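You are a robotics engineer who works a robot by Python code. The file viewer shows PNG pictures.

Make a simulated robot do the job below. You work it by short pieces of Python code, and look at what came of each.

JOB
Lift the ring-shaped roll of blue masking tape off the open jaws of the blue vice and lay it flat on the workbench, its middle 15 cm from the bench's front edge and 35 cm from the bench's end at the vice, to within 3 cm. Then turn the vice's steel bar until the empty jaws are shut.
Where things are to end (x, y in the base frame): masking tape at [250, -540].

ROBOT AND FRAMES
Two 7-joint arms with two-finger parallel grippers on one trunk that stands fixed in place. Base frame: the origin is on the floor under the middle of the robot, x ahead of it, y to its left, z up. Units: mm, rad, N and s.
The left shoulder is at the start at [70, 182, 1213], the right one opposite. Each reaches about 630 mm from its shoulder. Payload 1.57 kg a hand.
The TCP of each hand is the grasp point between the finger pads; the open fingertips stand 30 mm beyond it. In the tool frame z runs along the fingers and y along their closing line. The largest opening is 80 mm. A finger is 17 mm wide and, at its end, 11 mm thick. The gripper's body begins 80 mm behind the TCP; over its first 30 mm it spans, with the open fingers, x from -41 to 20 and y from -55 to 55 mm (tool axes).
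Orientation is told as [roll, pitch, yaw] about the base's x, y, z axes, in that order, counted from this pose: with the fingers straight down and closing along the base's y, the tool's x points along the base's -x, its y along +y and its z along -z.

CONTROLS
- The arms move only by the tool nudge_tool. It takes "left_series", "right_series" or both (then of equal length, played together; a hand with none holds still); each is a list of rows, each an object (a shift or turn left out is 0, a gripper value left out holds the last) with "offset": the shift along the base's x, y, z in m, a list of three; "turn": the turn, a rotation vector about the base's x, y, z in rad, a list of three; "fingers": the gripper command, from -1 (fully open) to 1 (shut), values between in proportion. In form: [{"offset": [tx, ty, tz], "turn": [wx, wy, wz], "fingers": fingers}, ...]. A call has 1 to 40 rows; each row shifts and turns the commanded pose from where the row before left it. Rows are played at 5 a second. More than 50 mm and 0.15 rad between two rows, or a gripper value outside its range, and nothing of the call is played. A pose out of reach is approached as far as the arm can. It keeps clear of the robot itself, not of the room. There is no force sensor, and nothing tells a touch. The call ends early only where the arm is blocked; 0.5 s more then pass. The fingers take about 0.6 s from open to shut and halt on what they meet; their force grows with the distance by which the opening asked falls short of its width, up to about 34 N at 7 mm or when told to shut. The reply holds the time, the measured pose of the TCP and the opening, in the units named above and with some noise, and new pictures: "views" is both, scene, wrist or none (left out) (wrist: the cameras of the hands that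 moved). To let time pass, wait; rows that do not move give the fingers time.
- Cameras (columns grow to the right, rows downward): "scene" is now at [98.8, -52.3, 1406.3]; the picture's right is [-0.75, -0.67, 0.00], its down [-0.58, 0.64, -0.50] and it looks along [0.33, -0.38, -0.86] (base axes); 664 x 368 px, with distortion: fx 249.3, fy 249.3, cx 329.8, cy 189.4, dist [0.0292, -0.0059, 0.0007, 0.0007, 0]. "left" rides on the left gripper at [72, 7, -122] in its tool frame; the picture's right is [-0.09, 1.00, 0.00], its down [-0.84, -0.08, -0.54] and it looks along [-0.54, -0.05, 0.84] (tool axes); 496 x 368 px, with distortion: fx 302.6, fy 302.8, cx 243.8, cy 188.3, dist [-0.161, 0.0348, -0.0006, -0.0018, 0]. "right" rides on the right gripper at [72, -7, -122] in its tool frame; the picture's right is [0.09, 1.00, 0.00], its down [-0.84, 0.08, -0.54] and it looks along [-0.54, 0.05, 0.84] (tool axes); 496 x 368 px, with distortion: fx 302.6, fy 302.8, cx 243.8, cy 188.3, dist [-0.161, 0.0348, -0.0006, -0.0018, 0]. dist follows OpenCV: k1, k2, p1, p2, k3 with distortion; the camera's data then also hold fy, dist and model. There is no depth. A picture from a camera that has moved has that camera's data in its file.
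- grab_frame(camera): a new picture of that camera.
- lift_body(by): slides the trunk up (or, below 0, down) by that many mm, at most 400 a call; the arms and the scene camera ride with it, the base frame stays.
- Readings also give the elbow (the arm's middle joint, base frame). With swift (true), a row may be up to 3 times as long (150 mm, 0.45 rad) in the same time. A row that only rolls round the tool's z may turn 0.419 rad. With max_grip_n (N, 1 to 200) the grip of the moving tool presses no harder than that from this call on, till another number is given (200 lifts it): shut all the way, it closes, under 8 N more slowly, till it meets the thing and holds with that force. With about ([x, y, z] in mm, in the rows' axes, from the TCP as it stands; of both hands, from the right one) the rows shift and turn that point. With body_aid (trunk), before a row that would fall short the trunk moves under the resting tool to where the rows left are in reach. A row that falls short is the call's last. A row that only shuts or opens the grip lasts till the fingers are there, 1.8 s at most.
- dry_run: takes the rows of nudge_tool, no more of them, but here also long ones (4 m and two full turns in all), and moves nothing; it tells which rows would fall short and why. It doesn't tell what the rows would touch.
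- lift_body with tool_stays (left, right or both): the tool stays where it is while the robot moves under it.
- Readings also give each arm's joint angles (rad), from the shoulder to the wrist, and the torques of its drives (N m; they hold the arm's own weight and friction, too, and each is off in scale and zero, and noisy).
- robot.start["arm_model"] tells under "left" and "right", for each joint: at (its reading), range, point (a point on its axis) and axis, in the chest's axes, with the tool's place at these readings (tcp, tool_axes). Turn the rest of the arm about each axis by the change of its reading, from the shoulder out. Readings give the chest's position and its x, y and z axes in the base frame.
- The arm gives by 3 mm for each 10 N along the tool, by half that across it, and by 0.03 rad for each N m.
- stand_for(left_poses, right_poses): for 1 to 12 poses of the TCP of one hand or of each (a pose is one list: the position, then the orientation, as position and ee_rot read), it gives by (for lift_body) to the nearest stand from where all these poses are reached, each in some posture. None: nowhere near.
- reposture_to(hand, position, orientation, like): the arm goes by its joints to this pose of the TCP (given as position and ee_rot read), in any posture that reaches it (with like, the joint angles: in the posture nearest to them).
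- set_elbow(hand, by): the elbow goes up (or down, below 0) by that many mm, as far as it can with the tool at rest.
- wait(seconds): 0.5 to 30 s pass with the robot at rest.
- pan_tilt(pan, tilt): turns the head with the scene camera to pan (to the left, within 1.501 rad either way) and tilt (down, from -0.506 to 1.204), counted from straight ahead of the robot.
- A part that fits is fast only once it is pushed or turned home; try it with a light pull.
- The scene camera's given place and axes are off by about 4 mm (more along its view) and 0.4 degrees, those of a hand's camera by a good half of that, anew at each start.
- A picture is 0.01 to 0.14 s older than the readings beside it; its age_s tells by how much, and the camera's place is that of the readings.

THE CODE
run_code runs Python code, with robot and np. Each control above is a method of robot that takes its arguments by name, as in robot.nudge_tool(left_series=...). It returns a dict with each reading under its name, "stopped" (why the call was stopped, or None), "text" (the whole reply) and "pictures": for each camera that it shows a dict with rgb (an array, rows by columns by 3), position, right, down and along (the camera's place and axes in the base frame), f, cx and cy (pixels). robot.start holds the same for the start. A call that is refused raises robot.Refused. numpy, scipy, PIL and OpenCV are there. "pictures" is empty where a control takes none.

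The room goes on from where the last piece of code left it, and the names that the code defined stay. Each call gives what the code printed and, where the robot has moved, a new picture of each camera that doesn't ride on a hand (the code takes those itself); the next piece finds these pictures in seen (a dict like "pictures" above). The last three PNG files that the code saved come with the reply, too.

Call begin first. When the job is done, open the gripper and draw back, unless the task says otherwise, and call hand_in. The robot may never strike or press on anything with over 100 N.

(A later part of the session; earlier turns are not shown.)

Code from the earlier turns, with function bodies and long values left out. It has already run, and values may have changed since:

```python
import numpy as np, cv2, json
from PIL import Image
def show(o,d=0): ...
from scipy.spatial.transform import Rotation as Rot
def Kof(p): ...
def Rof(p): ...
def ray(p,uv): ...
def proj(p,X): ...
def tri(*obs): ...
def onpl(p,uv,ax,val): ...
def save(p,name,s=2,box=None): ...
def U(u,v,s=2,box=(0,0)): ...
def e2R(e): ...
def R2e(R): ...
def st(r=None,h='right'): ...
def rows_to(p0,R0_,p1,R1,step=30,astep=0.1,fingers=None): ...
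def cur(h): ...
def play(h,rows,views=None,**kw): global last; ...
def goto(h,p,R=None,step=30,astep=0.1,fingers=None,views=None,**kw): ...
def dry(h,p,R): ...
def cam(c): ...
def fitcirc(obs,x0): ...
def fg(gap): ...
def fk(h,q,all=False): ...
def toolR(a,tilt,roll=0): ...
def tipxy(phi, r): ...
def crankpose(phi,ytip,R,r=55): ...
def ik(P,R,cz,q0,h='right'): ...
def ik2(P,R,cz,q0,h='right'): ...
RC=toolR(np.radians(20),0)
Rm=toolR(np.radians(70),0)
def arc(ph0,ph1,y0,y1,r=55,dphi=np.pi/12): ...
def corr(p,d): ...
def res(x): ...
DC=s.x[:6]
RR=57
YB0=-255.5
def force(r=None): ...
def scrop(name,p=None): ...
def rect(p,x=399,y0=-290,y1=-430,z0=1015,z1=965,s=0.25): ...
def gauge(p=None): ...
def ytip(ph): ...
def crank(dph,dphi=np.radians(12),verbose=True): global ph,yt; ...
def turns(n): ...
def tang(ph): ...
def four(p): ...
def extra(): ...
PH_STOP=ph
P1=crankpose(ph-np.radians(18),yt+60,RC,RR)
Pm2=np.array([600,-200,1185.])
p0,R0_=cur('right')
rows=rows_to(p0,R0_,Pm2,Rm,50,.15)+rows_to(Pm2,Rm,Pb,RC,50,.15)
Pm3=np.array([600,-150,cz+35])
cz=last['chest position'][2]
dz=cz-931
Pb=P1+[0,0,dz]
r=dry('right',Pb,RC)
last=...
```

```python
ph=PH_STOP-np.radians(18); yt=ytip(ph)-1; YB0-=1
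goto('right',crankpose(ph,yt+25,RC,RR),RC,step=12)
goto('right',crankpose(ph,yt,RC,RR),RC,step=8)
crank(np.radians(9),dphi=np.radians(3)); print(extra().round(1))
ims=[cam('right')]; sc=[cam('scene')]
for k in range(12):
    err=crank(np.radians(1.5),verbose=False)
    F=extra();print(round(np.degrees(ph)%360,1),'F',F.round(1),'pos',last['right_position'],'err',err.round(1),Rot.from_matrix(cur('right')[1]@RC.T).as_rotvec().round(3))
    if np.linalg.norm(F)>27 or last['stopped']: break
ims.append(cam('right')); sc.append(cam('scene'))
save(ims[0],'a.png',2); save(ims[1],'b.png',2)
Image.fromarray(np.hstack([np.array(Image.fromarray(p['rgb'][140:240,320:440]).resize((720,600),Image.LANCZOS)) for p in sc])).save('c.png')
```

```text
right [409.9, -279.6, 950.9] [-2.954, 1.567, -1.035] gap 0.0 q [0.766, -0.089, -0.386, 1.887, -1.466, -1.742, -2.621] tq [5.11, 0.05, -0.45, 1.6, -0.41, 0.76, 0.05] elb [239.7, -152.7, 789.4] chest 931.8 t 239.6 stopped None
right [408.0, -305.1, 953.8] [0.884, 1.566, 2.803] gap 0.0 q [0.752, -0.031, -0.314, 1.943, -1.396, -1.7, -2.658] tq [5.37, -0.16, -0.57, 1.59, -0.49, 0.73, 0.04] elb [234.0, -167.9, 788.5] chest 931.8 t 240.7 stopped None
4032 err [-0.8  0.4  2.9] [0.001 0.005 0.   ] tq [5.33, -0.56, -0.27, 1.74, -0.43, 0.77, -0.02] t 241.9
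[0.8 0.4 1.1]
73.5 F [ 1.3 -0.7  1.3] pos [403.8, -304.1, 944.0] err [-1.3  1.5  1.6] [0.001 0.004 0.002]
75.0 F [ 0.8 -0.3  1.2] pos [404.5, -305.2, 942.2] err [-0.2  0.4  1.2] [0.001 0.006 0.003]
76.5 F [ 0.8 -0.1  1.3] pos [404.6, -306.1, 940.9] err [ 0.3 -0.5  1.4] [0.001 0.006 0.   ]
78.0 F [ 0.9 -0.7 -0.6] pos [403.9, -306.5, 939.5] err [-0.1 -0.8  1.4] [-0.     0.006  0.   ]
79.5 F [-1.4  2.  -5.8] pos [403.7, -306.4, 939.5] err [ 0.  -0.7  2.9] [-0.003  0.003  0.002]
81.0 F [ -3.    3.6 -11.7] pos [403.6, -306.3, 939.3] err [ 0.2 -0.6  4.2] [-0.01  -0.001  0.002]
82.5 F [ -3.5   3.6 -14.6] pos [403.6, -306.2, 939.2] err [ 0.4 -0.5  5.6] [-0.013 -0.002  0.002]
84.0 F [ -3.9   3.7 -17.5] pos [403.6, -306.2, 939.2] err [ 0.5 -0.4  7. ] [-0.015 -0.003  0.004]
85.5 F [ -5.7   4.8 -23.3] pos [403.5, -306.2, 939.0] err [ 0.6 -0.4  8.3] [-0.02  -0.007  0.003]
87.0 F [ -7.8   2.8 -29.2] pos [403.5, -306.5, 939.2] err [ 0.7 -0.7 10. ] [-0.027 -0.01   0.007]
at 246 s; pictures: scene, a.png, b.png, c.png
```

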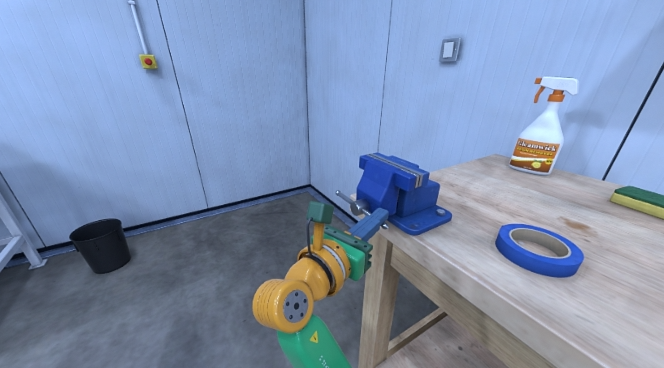

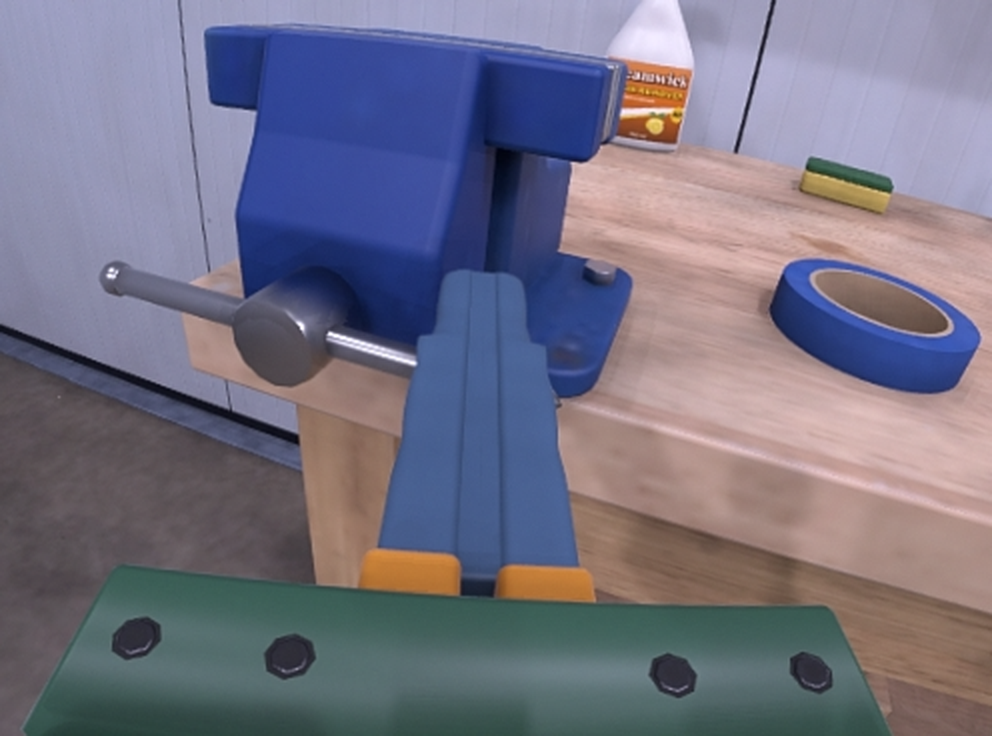

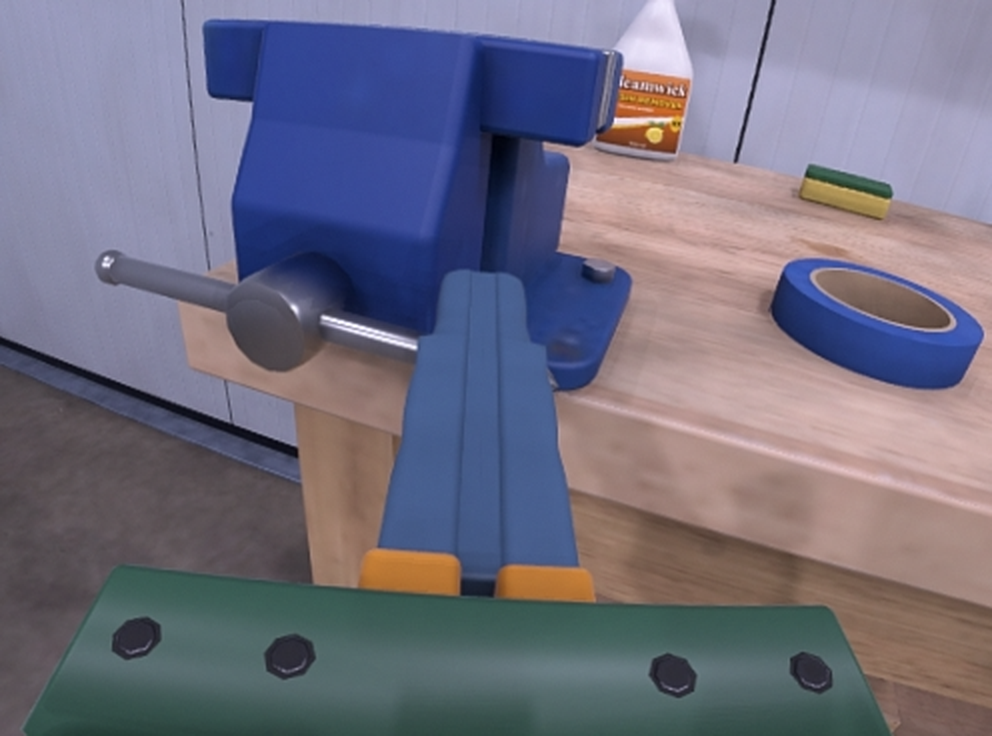

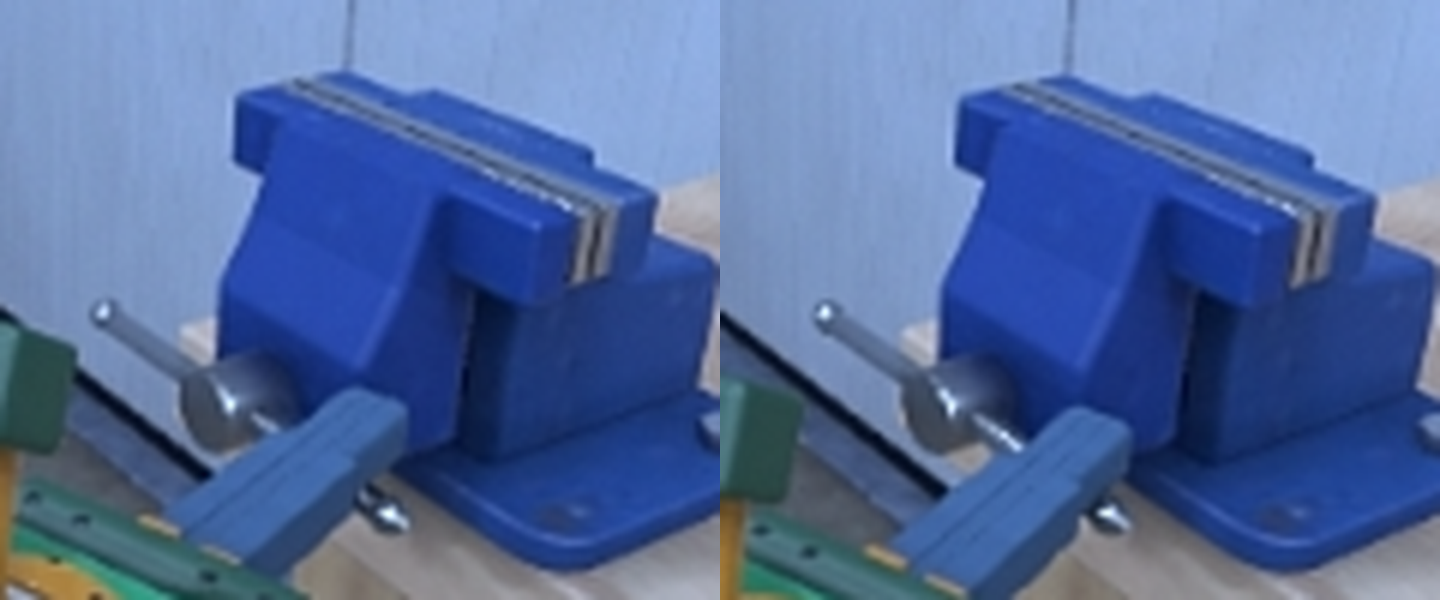

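```python
play('right',arc(ph,ph-np.radians(26),yt,yt,RR,np.radians(3))); ph-=np.radians(26); st()
P2=crankpose(ph,yt+85,RC,RR)
goto('right',P2,RC,step=12)
Rn=cam('right'); save(Rn,'a.png',2)
if np.linalg.norm(cur('right')[0]-P2)<6:
    last=robot.lift_body(by=230); st()
    Rfin=toolR(np.radians(55),0); Pfin=np.array([500,-130,1190.])
    r=dry('right',Pfin,Rfin)
    if 'every row' in r['text']: goto('right',Pfin,Rfin,fingers=-1)
    else: play('right',[{'fingers':-1}])
    last=robot.pan_tilt(pan=-1.0,tilt=0.75); last=robot.wait(seconds=2); st()
    Sf=cam('scene'); save(Sf,'b.png',2)
```

```text
right [409.9, -306.0, 955.3] [0.922, 1.565, 2.841] gap 0.0 q [0.764, -0.038, -0.309, 1.93, -1.396, -1.693, -2.66] tq [4.97, 0.24, -0.17, 2.11, -0.39, 0.83, 0.01] elb [237.8, -166.6, 786.9] chest 932.7 t 248.3 stopped None
right [409.7, -220.5, 953.7] [-0.13, 1.566, 1.787] gap 0.0 q [0.822, -0.257, -0.496, 1.712, -1.602, -1.836, -2.564] tq [5.9, -1.7, -0.19, 2.11, -0.44, 0.7, -0.04] elb [237.9, -113.6, 803.2] chest 932.7 t 250.4 stopped None
right [410.8, -220.2, 1182.3] [-1.787, 1.568, 0.131] gap 0.0 q [0.834, -0.237, -0.515, 1.71, -1.587, -1.854, -2.56] tq [5.72, -1.33, -0.1, 2.16, -0.52, 0.77, -0.04] elb [237.0, -116.4, 1034.9] chest 1158.5 t 253.7 stopped None
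every row is in reach
right [497.9, -130.5, 1190.3] [-1.359, 1.567, 1.172] gap 79.7 q [0.885, -0.209, -0.611, 1.737, -1.047, -1.625, -2.498] tq [5.43, -0.83, 0.52, 1.9, -0.41, 0.76, 0.04] elb [244.8, -122.5, 1040.8] chest 1161.7 t 256.3 stopped None
right [498.3, -130.8, 1190.0] [-1.324, 1.568, 1.208] gap 79.7 q [0.885, -0.209, -0.611, 1.735, -1.047, -1.625, -2.496] tq [5.76, -1.3, 0.33, 2.27, -0.55, 0.71, -0.02] elb [244.8, -122.5, 1040.8] chest 1161.7 t 259.6 stopped None
at 260 s; pictures: scene, a.png, b.png
```

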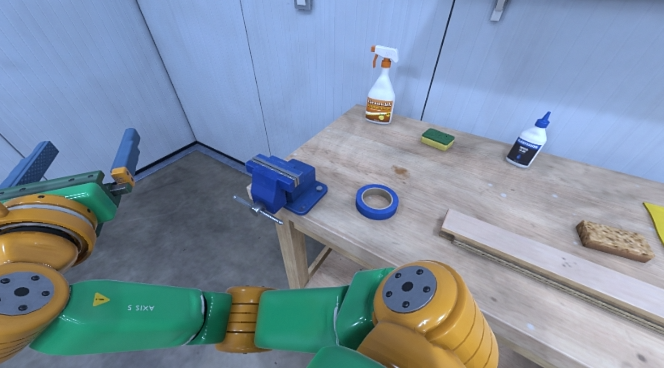

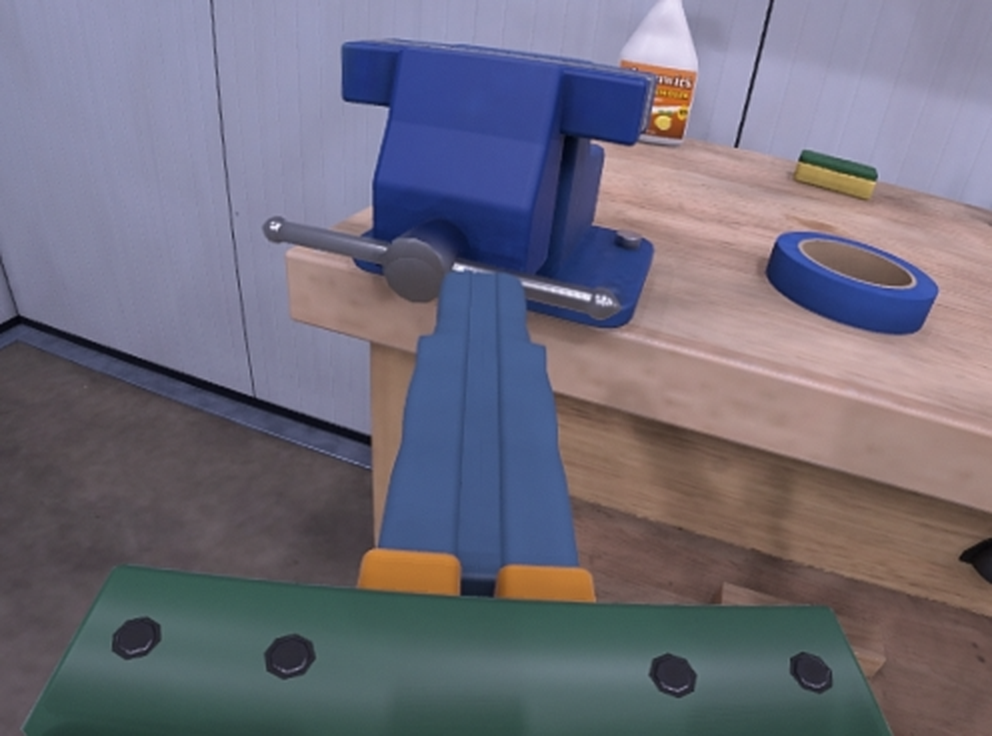

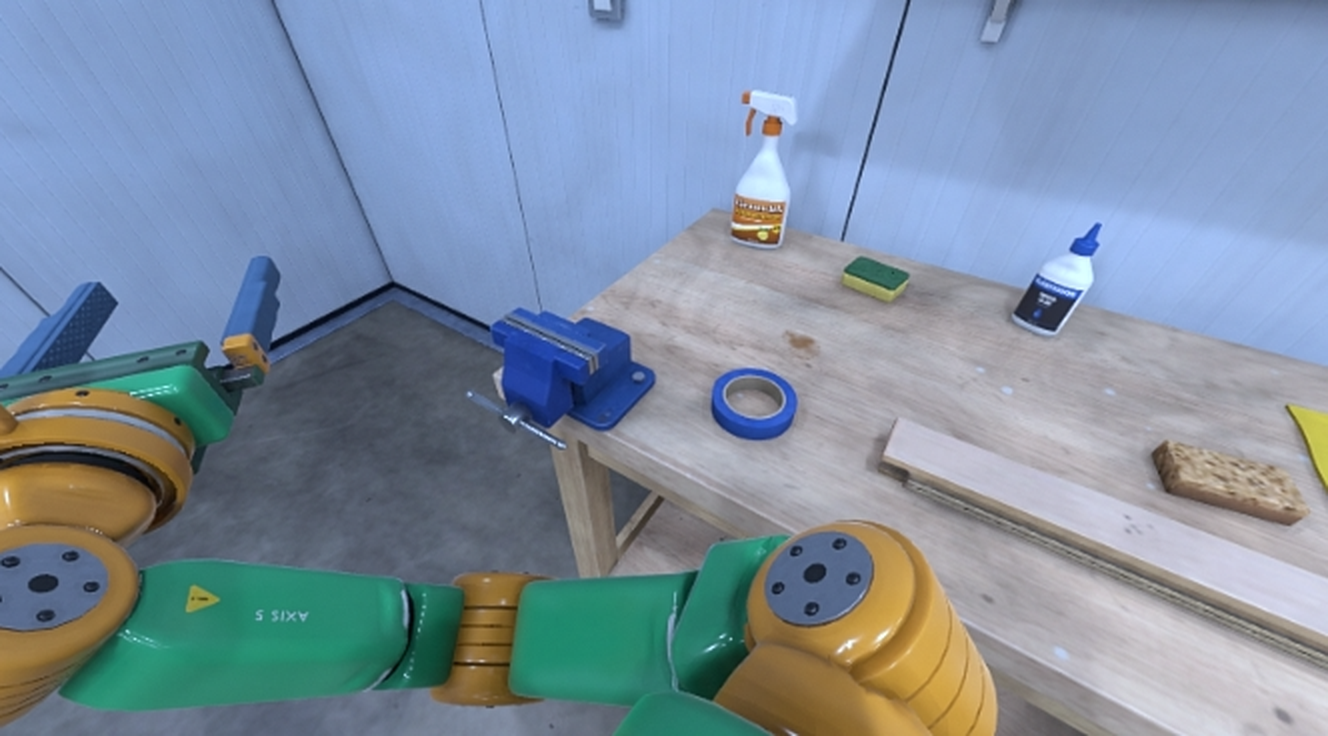

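```python
print('tape',onpl(Sf,U(754,396),2,903), tri((Sf,U(754,396)),(corr(Rn,DC),U(854,262))))
cn=corr(Rn,DC);a=onpl(cn,U(602,300),1,-323);b=onpl(cn,U(274,229),1,-323);print(a,b,np.degrees(np.arctan2(a[2]-b[2],b[0]-a[0])))
print('board corner',onpl(Sf,U(884,459),2,932))
```

```text
tape [ 248.6 -539.1  903. ] (array([ 249.7, -540.7,  902.5]), [1.1, 1.1])
[ 394.9 -323.   926.8] [ 546.4 -323.   924.9] 0.7185232622557466
board corner [  76.2 -497.7  932. ]
at 260 s; pictures: none, as the robot has not moved
```

Request:
hand_in()

```text
Handed in.
```

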